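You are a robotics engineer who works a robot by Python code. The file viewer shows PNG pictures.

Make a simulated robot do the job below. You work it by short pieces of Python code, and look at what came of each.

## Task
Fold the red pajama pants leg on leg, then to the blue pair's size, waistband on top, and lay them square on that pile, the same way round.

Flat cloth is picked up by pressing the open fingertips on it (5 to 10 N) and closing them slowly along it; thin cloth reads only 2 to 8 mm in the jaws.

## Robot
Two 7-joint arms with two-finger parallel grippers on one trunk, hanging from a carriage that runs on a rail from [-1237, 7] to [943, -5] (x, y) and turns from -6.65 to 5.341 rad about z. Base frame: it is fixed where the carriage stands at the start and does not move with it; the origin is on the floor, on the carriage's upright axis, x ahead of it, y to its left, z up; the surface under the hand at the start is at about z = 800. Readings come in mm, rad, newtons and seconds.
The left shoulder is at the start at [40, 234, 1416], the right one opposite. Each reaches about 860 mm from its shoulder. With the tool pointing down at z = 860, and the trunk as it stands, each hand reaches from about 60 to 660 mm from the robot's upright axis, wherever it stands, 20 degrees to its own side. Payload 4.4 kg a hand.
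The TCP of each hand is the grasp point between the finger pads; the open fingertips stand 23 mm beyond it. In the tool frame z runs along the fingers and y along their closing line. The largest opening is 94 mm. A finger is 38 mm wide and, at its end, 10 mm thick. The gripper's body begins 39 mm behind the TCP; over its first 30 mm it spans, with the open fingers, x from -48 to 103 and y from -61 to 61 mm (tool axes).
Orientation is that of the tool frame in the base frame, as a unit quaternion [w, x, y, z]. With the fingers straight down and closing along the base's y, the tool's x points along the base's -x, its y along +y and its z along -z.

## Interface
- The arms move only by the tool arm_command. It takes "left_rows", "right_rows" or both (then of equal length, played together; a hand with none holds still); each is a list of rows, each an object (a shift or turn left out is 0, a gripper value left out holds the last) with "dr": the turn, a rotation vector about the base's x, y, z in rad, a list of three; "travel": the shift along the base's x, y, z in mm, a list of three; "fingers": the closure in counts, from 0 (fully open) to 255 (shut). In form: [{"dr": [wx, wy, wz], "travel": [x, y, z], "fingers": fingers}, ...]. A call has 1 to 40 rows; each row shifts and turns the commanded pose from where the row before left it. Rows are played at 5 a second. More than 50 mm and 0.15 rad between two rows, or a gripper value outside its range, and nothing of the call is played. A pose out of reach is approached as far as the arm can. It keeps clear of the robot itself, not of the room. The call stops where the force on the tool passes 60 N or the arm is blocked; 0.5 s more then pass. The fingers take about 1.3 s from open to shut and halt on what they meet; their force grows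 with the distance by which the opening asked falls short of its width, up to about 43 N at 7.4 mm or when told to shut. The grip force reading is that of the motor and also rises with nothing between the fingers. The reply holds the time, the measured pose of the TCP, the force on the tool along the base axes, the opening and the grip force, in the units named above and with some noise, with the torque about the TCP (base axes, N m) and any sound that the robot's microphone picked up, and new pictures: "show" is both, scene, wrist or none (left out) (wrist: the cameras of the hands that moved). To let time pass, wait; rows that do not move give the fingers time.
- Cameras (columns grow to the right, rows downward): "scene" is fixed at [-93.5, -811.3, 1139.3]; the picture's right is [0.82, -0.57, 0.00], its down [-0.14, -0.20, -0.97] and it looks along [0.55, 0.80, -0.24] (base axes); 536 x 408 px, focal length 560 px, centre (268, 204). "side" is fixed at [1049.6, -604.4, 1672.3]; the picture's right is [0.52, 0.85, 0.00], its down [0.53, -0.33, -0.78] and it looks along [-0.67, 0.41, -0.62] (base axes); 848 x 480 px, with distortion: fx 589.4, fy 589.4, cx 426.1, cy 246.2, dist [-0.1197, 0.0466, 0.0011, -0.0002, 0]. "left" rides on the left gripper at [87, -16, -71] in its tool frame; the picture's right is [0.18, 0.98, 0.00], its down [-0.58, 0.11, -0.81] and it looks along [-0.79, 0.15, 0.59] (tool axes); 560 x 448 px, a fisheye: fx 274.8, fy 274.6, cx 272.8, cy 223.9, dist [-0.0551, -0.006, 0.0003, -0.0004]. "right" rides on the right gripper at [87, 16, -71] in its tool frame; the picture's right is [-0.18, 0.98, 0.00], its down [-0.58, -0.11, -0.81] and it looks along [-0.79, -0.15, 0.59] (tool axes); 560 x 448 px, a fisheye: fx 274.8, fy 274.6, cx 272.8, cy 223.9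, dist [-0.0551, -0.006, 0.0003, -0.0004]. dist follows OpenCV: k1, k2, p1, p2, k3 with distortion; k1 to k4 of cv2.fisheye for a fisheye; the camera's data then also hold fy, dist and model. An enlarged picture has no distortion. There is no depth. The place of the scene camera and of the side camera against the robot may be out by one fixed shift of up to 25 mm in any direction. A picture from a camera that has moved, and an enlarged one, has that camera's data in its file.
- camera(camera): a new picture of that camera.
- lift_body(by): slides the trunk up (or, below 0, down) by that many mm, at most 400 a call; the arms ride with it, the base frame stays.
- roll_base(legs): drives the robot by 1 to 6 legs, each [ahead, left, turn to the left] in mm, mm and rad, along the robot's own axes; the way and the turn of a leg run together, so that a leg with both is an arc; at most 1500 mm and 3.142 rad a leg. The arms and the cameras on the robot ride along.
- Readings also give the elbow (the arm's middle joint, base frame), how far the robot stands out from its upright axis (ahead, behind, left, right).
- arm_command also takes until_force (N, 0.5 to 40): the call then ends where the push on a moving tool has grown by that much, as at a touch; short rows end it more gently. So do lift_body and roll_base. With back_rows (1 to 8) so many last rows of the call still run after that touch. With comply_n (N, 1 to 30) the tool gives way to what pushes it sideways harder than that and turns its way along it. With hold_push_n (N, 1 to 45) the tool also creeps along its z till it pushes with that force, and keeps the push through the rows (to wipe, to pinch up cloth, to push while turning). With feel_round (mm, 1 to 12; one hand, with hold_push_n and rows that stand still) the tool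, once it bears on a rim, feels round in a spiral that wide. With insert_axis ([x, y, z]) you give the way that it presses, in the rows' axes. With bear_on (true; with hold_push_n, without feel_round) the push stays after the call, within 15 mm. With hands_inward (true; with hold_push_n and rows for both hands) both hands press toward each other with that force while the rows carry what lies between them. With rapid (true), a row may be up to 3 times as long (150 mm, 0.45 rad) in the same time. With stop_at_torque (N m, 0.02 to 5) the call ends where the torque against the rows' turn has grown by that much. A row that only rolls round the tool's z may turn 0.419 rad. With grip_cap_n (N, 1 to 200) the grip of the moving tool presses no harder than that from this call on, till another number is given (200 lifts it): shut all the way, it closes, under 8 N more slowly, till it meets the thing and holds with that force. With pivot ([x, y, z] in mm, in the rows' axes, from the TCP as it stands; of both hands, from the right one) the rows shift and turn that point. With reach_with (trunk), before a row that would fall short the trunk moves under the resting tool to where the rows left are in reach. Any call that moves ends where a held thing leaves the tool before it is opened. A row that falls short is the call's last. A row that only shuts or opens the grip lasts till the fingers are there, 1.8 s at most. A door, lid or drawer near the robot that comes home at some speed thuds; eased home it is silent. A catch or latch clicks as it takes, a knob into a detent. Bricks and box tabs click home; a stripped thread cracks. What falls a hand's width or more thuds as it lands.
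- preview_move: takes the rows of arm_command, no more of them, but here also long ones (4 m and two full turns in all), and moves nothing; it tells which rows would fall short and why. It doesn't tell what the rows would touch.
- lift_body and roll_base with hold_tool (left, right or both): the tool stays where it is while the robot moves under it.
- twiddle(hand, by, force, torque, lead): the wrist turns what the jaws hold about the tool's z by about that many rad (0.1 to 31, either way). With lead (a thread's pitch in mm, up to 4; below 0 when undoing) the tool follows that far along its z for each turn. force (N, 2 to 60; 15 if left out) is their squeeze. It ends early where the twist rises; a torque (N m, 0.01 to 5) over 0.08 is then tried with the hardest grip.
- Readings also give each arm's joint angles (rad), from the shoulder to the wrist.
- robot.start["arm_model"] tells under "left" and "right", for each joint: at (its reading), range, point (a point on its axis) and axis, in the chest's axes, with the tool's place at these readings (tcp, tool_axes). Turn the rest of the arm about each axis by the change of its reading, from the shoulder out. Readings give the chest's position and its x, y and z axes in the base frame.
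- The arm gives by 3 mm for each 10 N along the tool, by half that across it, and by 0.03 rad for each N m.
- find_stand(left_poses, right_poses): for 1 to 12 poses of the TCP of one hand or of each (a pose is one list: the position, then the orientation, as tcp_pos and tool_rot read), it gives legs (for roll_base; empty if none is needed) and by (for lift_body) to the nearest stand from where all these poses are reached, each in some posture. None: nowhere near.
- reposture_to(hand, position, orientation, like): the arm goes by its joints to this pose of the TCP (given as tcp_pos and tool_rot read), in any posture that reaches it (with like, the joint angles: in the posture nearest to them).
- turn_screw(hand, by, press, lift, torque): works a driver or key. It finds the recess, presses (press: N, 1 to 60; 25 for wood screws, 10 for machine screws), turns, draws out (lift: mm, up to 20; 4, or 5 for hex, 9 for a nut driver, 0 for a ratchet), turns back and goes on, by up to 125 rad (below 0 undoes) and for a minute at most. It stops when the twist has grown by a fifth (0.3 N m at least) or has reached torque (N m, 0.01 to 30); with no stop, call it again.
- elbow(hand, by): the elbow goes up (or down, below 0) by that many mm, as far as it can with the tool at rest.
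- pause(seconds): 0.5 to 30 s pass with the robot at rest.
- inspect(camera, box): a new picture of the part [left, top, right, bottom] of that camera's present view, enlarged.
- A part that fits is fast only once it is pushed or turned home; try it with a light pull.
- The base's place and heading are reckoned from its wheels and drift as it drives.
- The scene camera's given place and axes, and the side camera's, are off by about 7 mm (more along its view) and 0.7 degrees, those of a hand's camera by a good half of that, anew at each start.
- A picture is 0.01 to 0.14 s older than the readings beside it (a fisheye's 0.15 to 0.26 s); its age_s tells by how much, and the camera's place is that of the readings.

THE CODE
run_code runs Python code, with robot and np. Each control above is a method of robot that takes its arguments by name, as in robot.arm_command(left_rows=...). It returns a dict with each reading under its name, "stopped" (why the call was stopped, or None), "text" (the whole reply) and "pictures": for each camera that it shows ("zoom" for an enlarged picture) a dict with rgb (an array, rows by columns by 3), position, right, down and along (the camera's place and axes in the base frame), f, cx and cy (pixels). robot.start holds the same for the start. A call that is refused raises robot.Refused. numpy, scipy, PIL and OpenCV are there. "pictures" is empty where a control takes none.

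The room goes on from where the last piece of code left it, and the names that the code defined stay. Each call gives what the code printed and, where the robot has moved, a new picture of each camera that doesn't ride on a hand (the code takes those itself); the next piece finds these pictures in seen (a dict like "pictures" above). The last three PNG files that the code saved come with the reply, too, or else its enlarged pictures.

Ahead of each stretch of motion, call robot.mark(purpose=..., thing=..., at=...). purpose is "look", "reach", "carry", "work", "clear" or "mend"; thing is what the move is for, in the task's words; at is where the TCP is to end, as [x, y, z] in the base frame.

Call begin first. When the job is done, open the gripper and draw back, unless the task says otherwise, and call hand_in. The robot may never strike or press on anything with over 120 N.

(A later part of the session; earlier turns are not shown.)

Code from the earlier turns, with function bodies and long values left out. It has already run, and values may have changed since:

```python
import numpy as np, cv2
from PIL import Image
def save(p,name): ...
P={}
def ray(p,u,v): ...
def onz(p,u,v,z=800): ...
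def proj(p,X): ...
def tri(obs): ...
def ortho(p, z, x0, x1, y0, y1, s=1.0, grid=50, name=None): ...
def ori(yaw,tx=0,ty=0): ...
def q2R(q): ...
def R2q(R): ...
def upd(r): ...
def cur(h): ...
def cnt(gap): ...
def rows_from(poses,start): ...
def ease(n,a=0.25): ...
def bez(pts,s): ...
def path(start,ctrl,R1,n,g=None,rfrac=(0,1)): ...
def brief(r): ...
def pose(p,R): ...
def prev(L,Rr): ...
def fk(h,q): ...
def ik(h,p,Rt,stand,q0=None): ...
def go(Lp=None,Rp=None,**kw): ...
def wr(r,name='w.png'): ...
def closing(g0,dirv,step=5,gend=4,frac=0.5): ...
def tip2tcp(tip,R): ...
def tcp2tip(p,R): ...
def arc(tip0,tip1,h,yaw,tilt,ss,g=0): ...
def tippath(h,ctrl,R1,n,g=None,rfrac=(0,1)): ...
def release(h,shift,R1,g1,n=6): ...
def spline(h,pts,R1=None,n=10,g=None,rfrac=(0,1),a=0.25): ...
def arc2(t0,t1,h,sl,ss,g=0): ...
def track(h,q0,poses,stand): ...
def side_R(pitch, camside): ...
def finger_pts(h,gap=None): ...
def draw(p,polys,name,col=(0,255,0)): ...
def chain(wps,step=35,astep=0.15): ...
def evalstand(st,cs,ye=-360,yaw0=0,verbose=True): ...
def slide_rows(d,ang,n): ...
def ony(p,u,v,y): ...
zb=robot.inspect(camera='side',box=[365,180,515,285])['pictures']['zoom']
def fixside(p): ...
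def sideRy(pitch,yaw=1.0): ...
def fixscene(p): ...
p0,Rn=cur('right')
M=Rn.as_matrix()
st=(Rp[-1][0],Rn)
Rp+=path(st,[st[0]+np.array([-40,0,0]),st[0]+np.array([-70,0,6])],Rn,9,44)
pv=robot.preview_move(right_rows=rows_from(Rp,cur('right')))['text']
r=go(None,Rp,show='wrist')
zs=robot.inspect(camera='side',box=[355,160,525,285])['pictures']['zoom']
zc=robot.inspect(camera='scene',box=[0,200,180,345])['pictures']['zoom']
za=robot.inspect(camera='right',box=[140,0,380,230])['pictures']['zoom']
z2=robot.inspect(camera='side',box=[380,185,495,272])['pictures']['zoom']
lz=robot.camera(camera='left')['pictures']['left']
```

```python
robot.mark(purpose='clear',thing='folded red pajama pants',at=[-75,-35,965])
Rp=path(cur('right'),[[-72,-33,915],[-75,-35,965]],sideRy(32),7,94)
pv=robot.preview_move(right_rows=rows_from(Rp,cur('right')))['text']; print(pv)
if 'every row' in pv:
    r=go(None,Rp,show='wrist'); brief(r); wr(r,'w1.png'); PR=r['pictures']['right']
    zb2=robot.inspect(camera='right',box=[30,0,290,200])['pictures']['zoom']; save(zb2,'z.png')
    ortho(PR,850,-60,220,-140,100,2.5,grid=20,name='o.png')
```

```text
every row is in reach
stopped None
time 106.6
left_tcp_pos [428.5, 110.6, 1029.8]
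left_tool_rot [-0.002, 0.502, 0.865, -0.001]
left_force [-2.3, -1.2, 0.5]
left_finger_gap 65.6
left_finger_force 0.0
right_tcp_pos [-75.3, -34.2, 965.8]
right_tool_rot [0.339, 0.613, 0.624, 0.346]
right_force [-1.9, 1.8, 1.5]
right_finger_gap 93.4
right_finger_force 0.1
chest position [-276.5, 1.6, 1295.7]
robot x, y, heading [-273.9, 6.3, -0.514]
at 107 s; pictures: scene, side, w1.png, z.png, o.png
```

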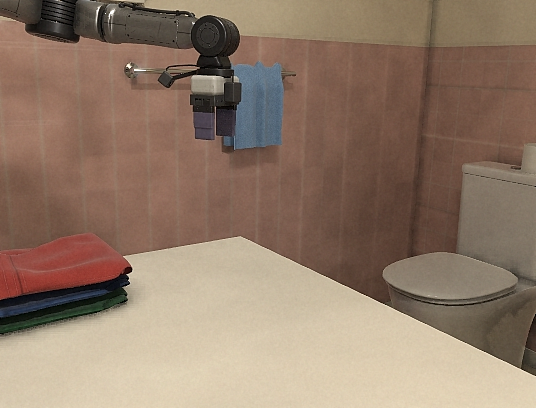

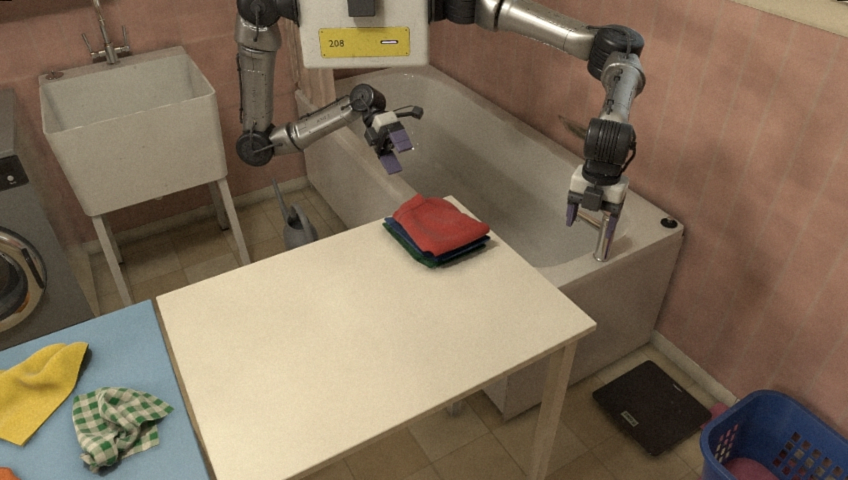

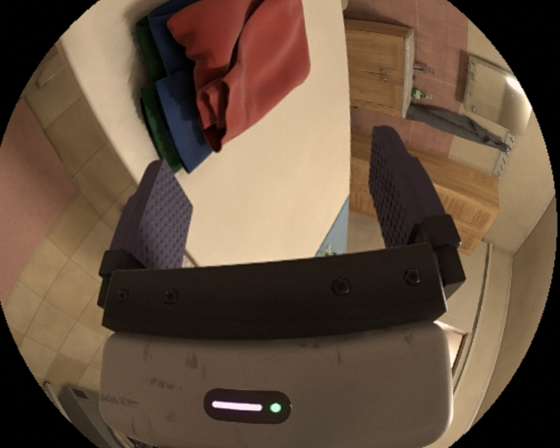

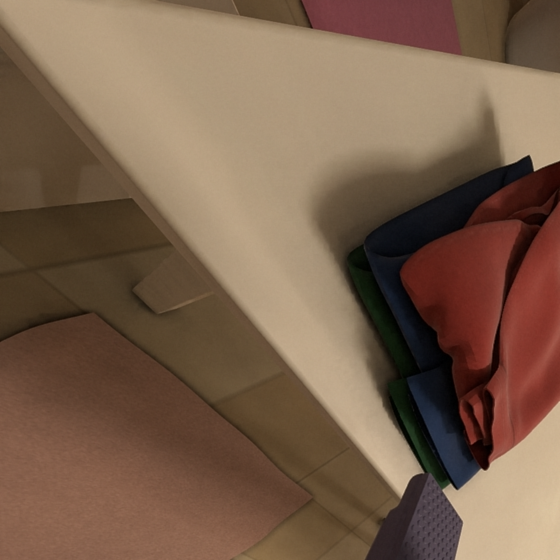

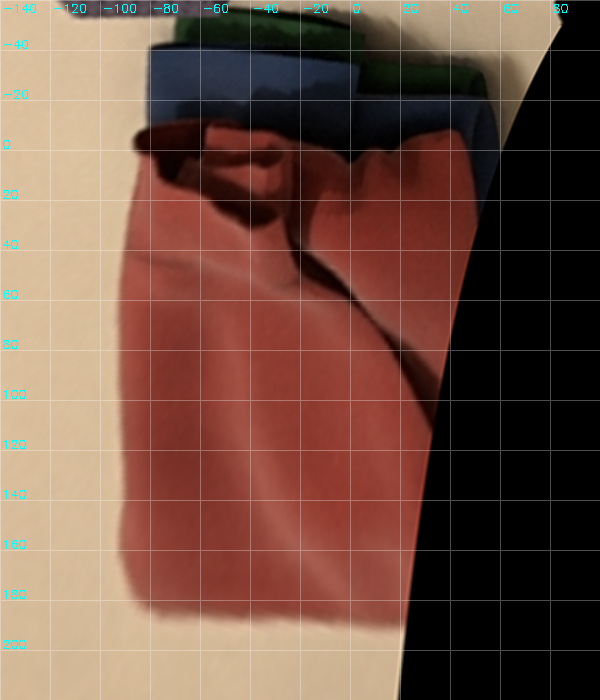

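```python
zf=robot.inspect(camera='side',box=[375,195,500,275])['pictures']['zoom']
Image.fromarray(np.vstack([P['z3']['rgb'],zf['rgb']])).save('a.png')
zg=robot.inspect(camera='right',box=[120,0,340,190])['pictures']['zoom']; save(zg,'z.png')
zh=robot.inspect(camera='side',box=[365,180,515,285])['pictures']['zoom']
o1=ortho(fixside(zh),856,-60,220,-140,100,2.5,grid=20); o2=ortho(fixside(zb),834,-60,220,-140,100,2.5,grid=20)
Image.fromarray(np.hstack([o1,o2])).save('o.png')
```

```text
at 107 s; pictures: a.png, z.png, o.png
```

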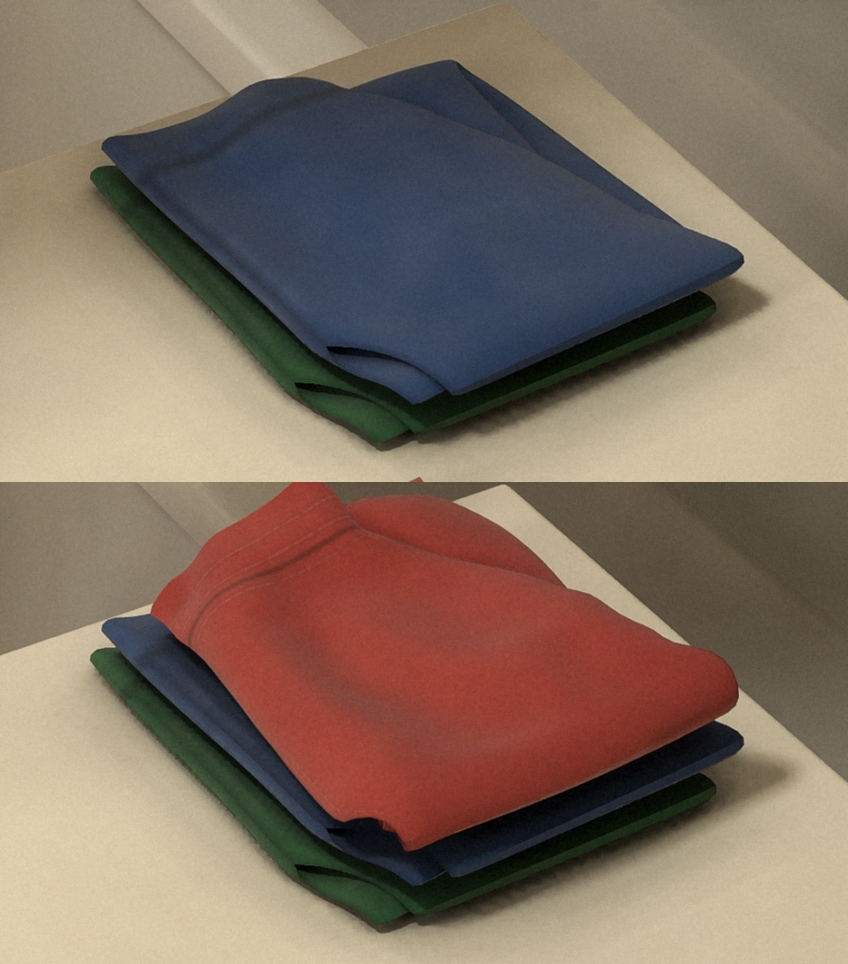

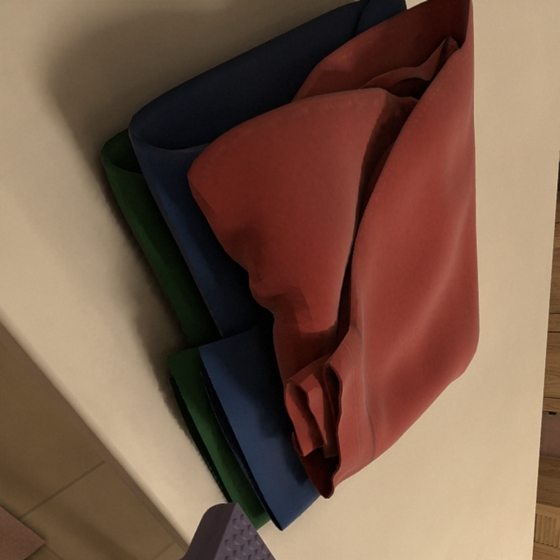

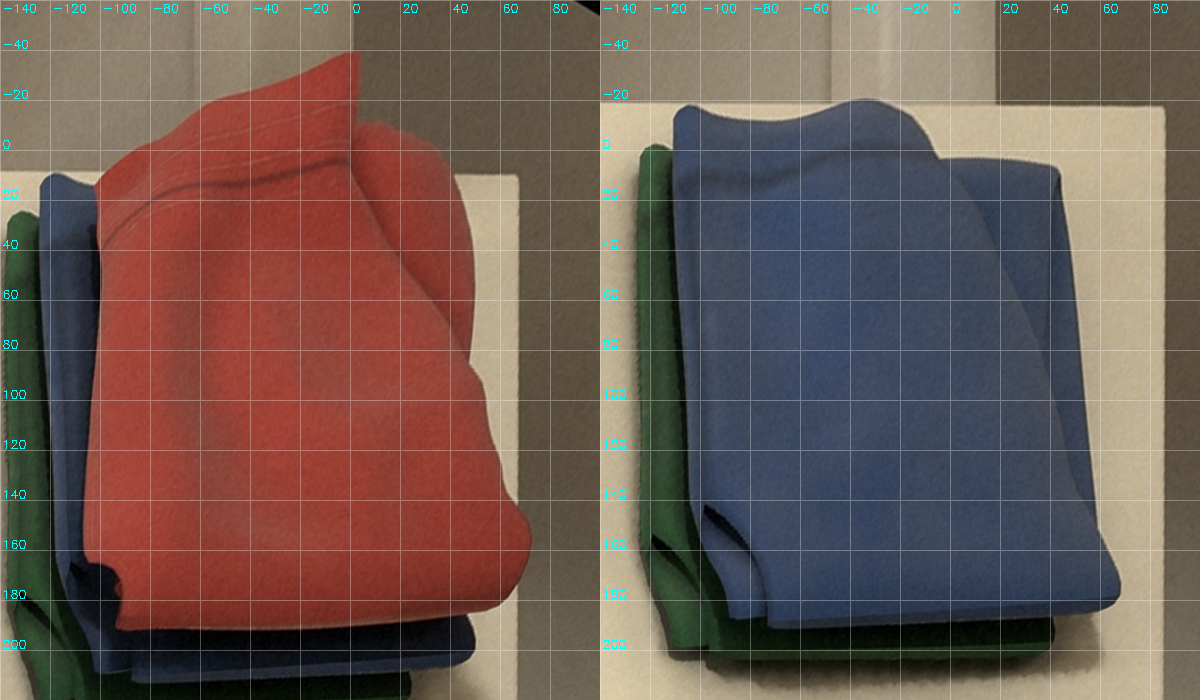

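Request:
hand_in()

```text
Handed in.
```

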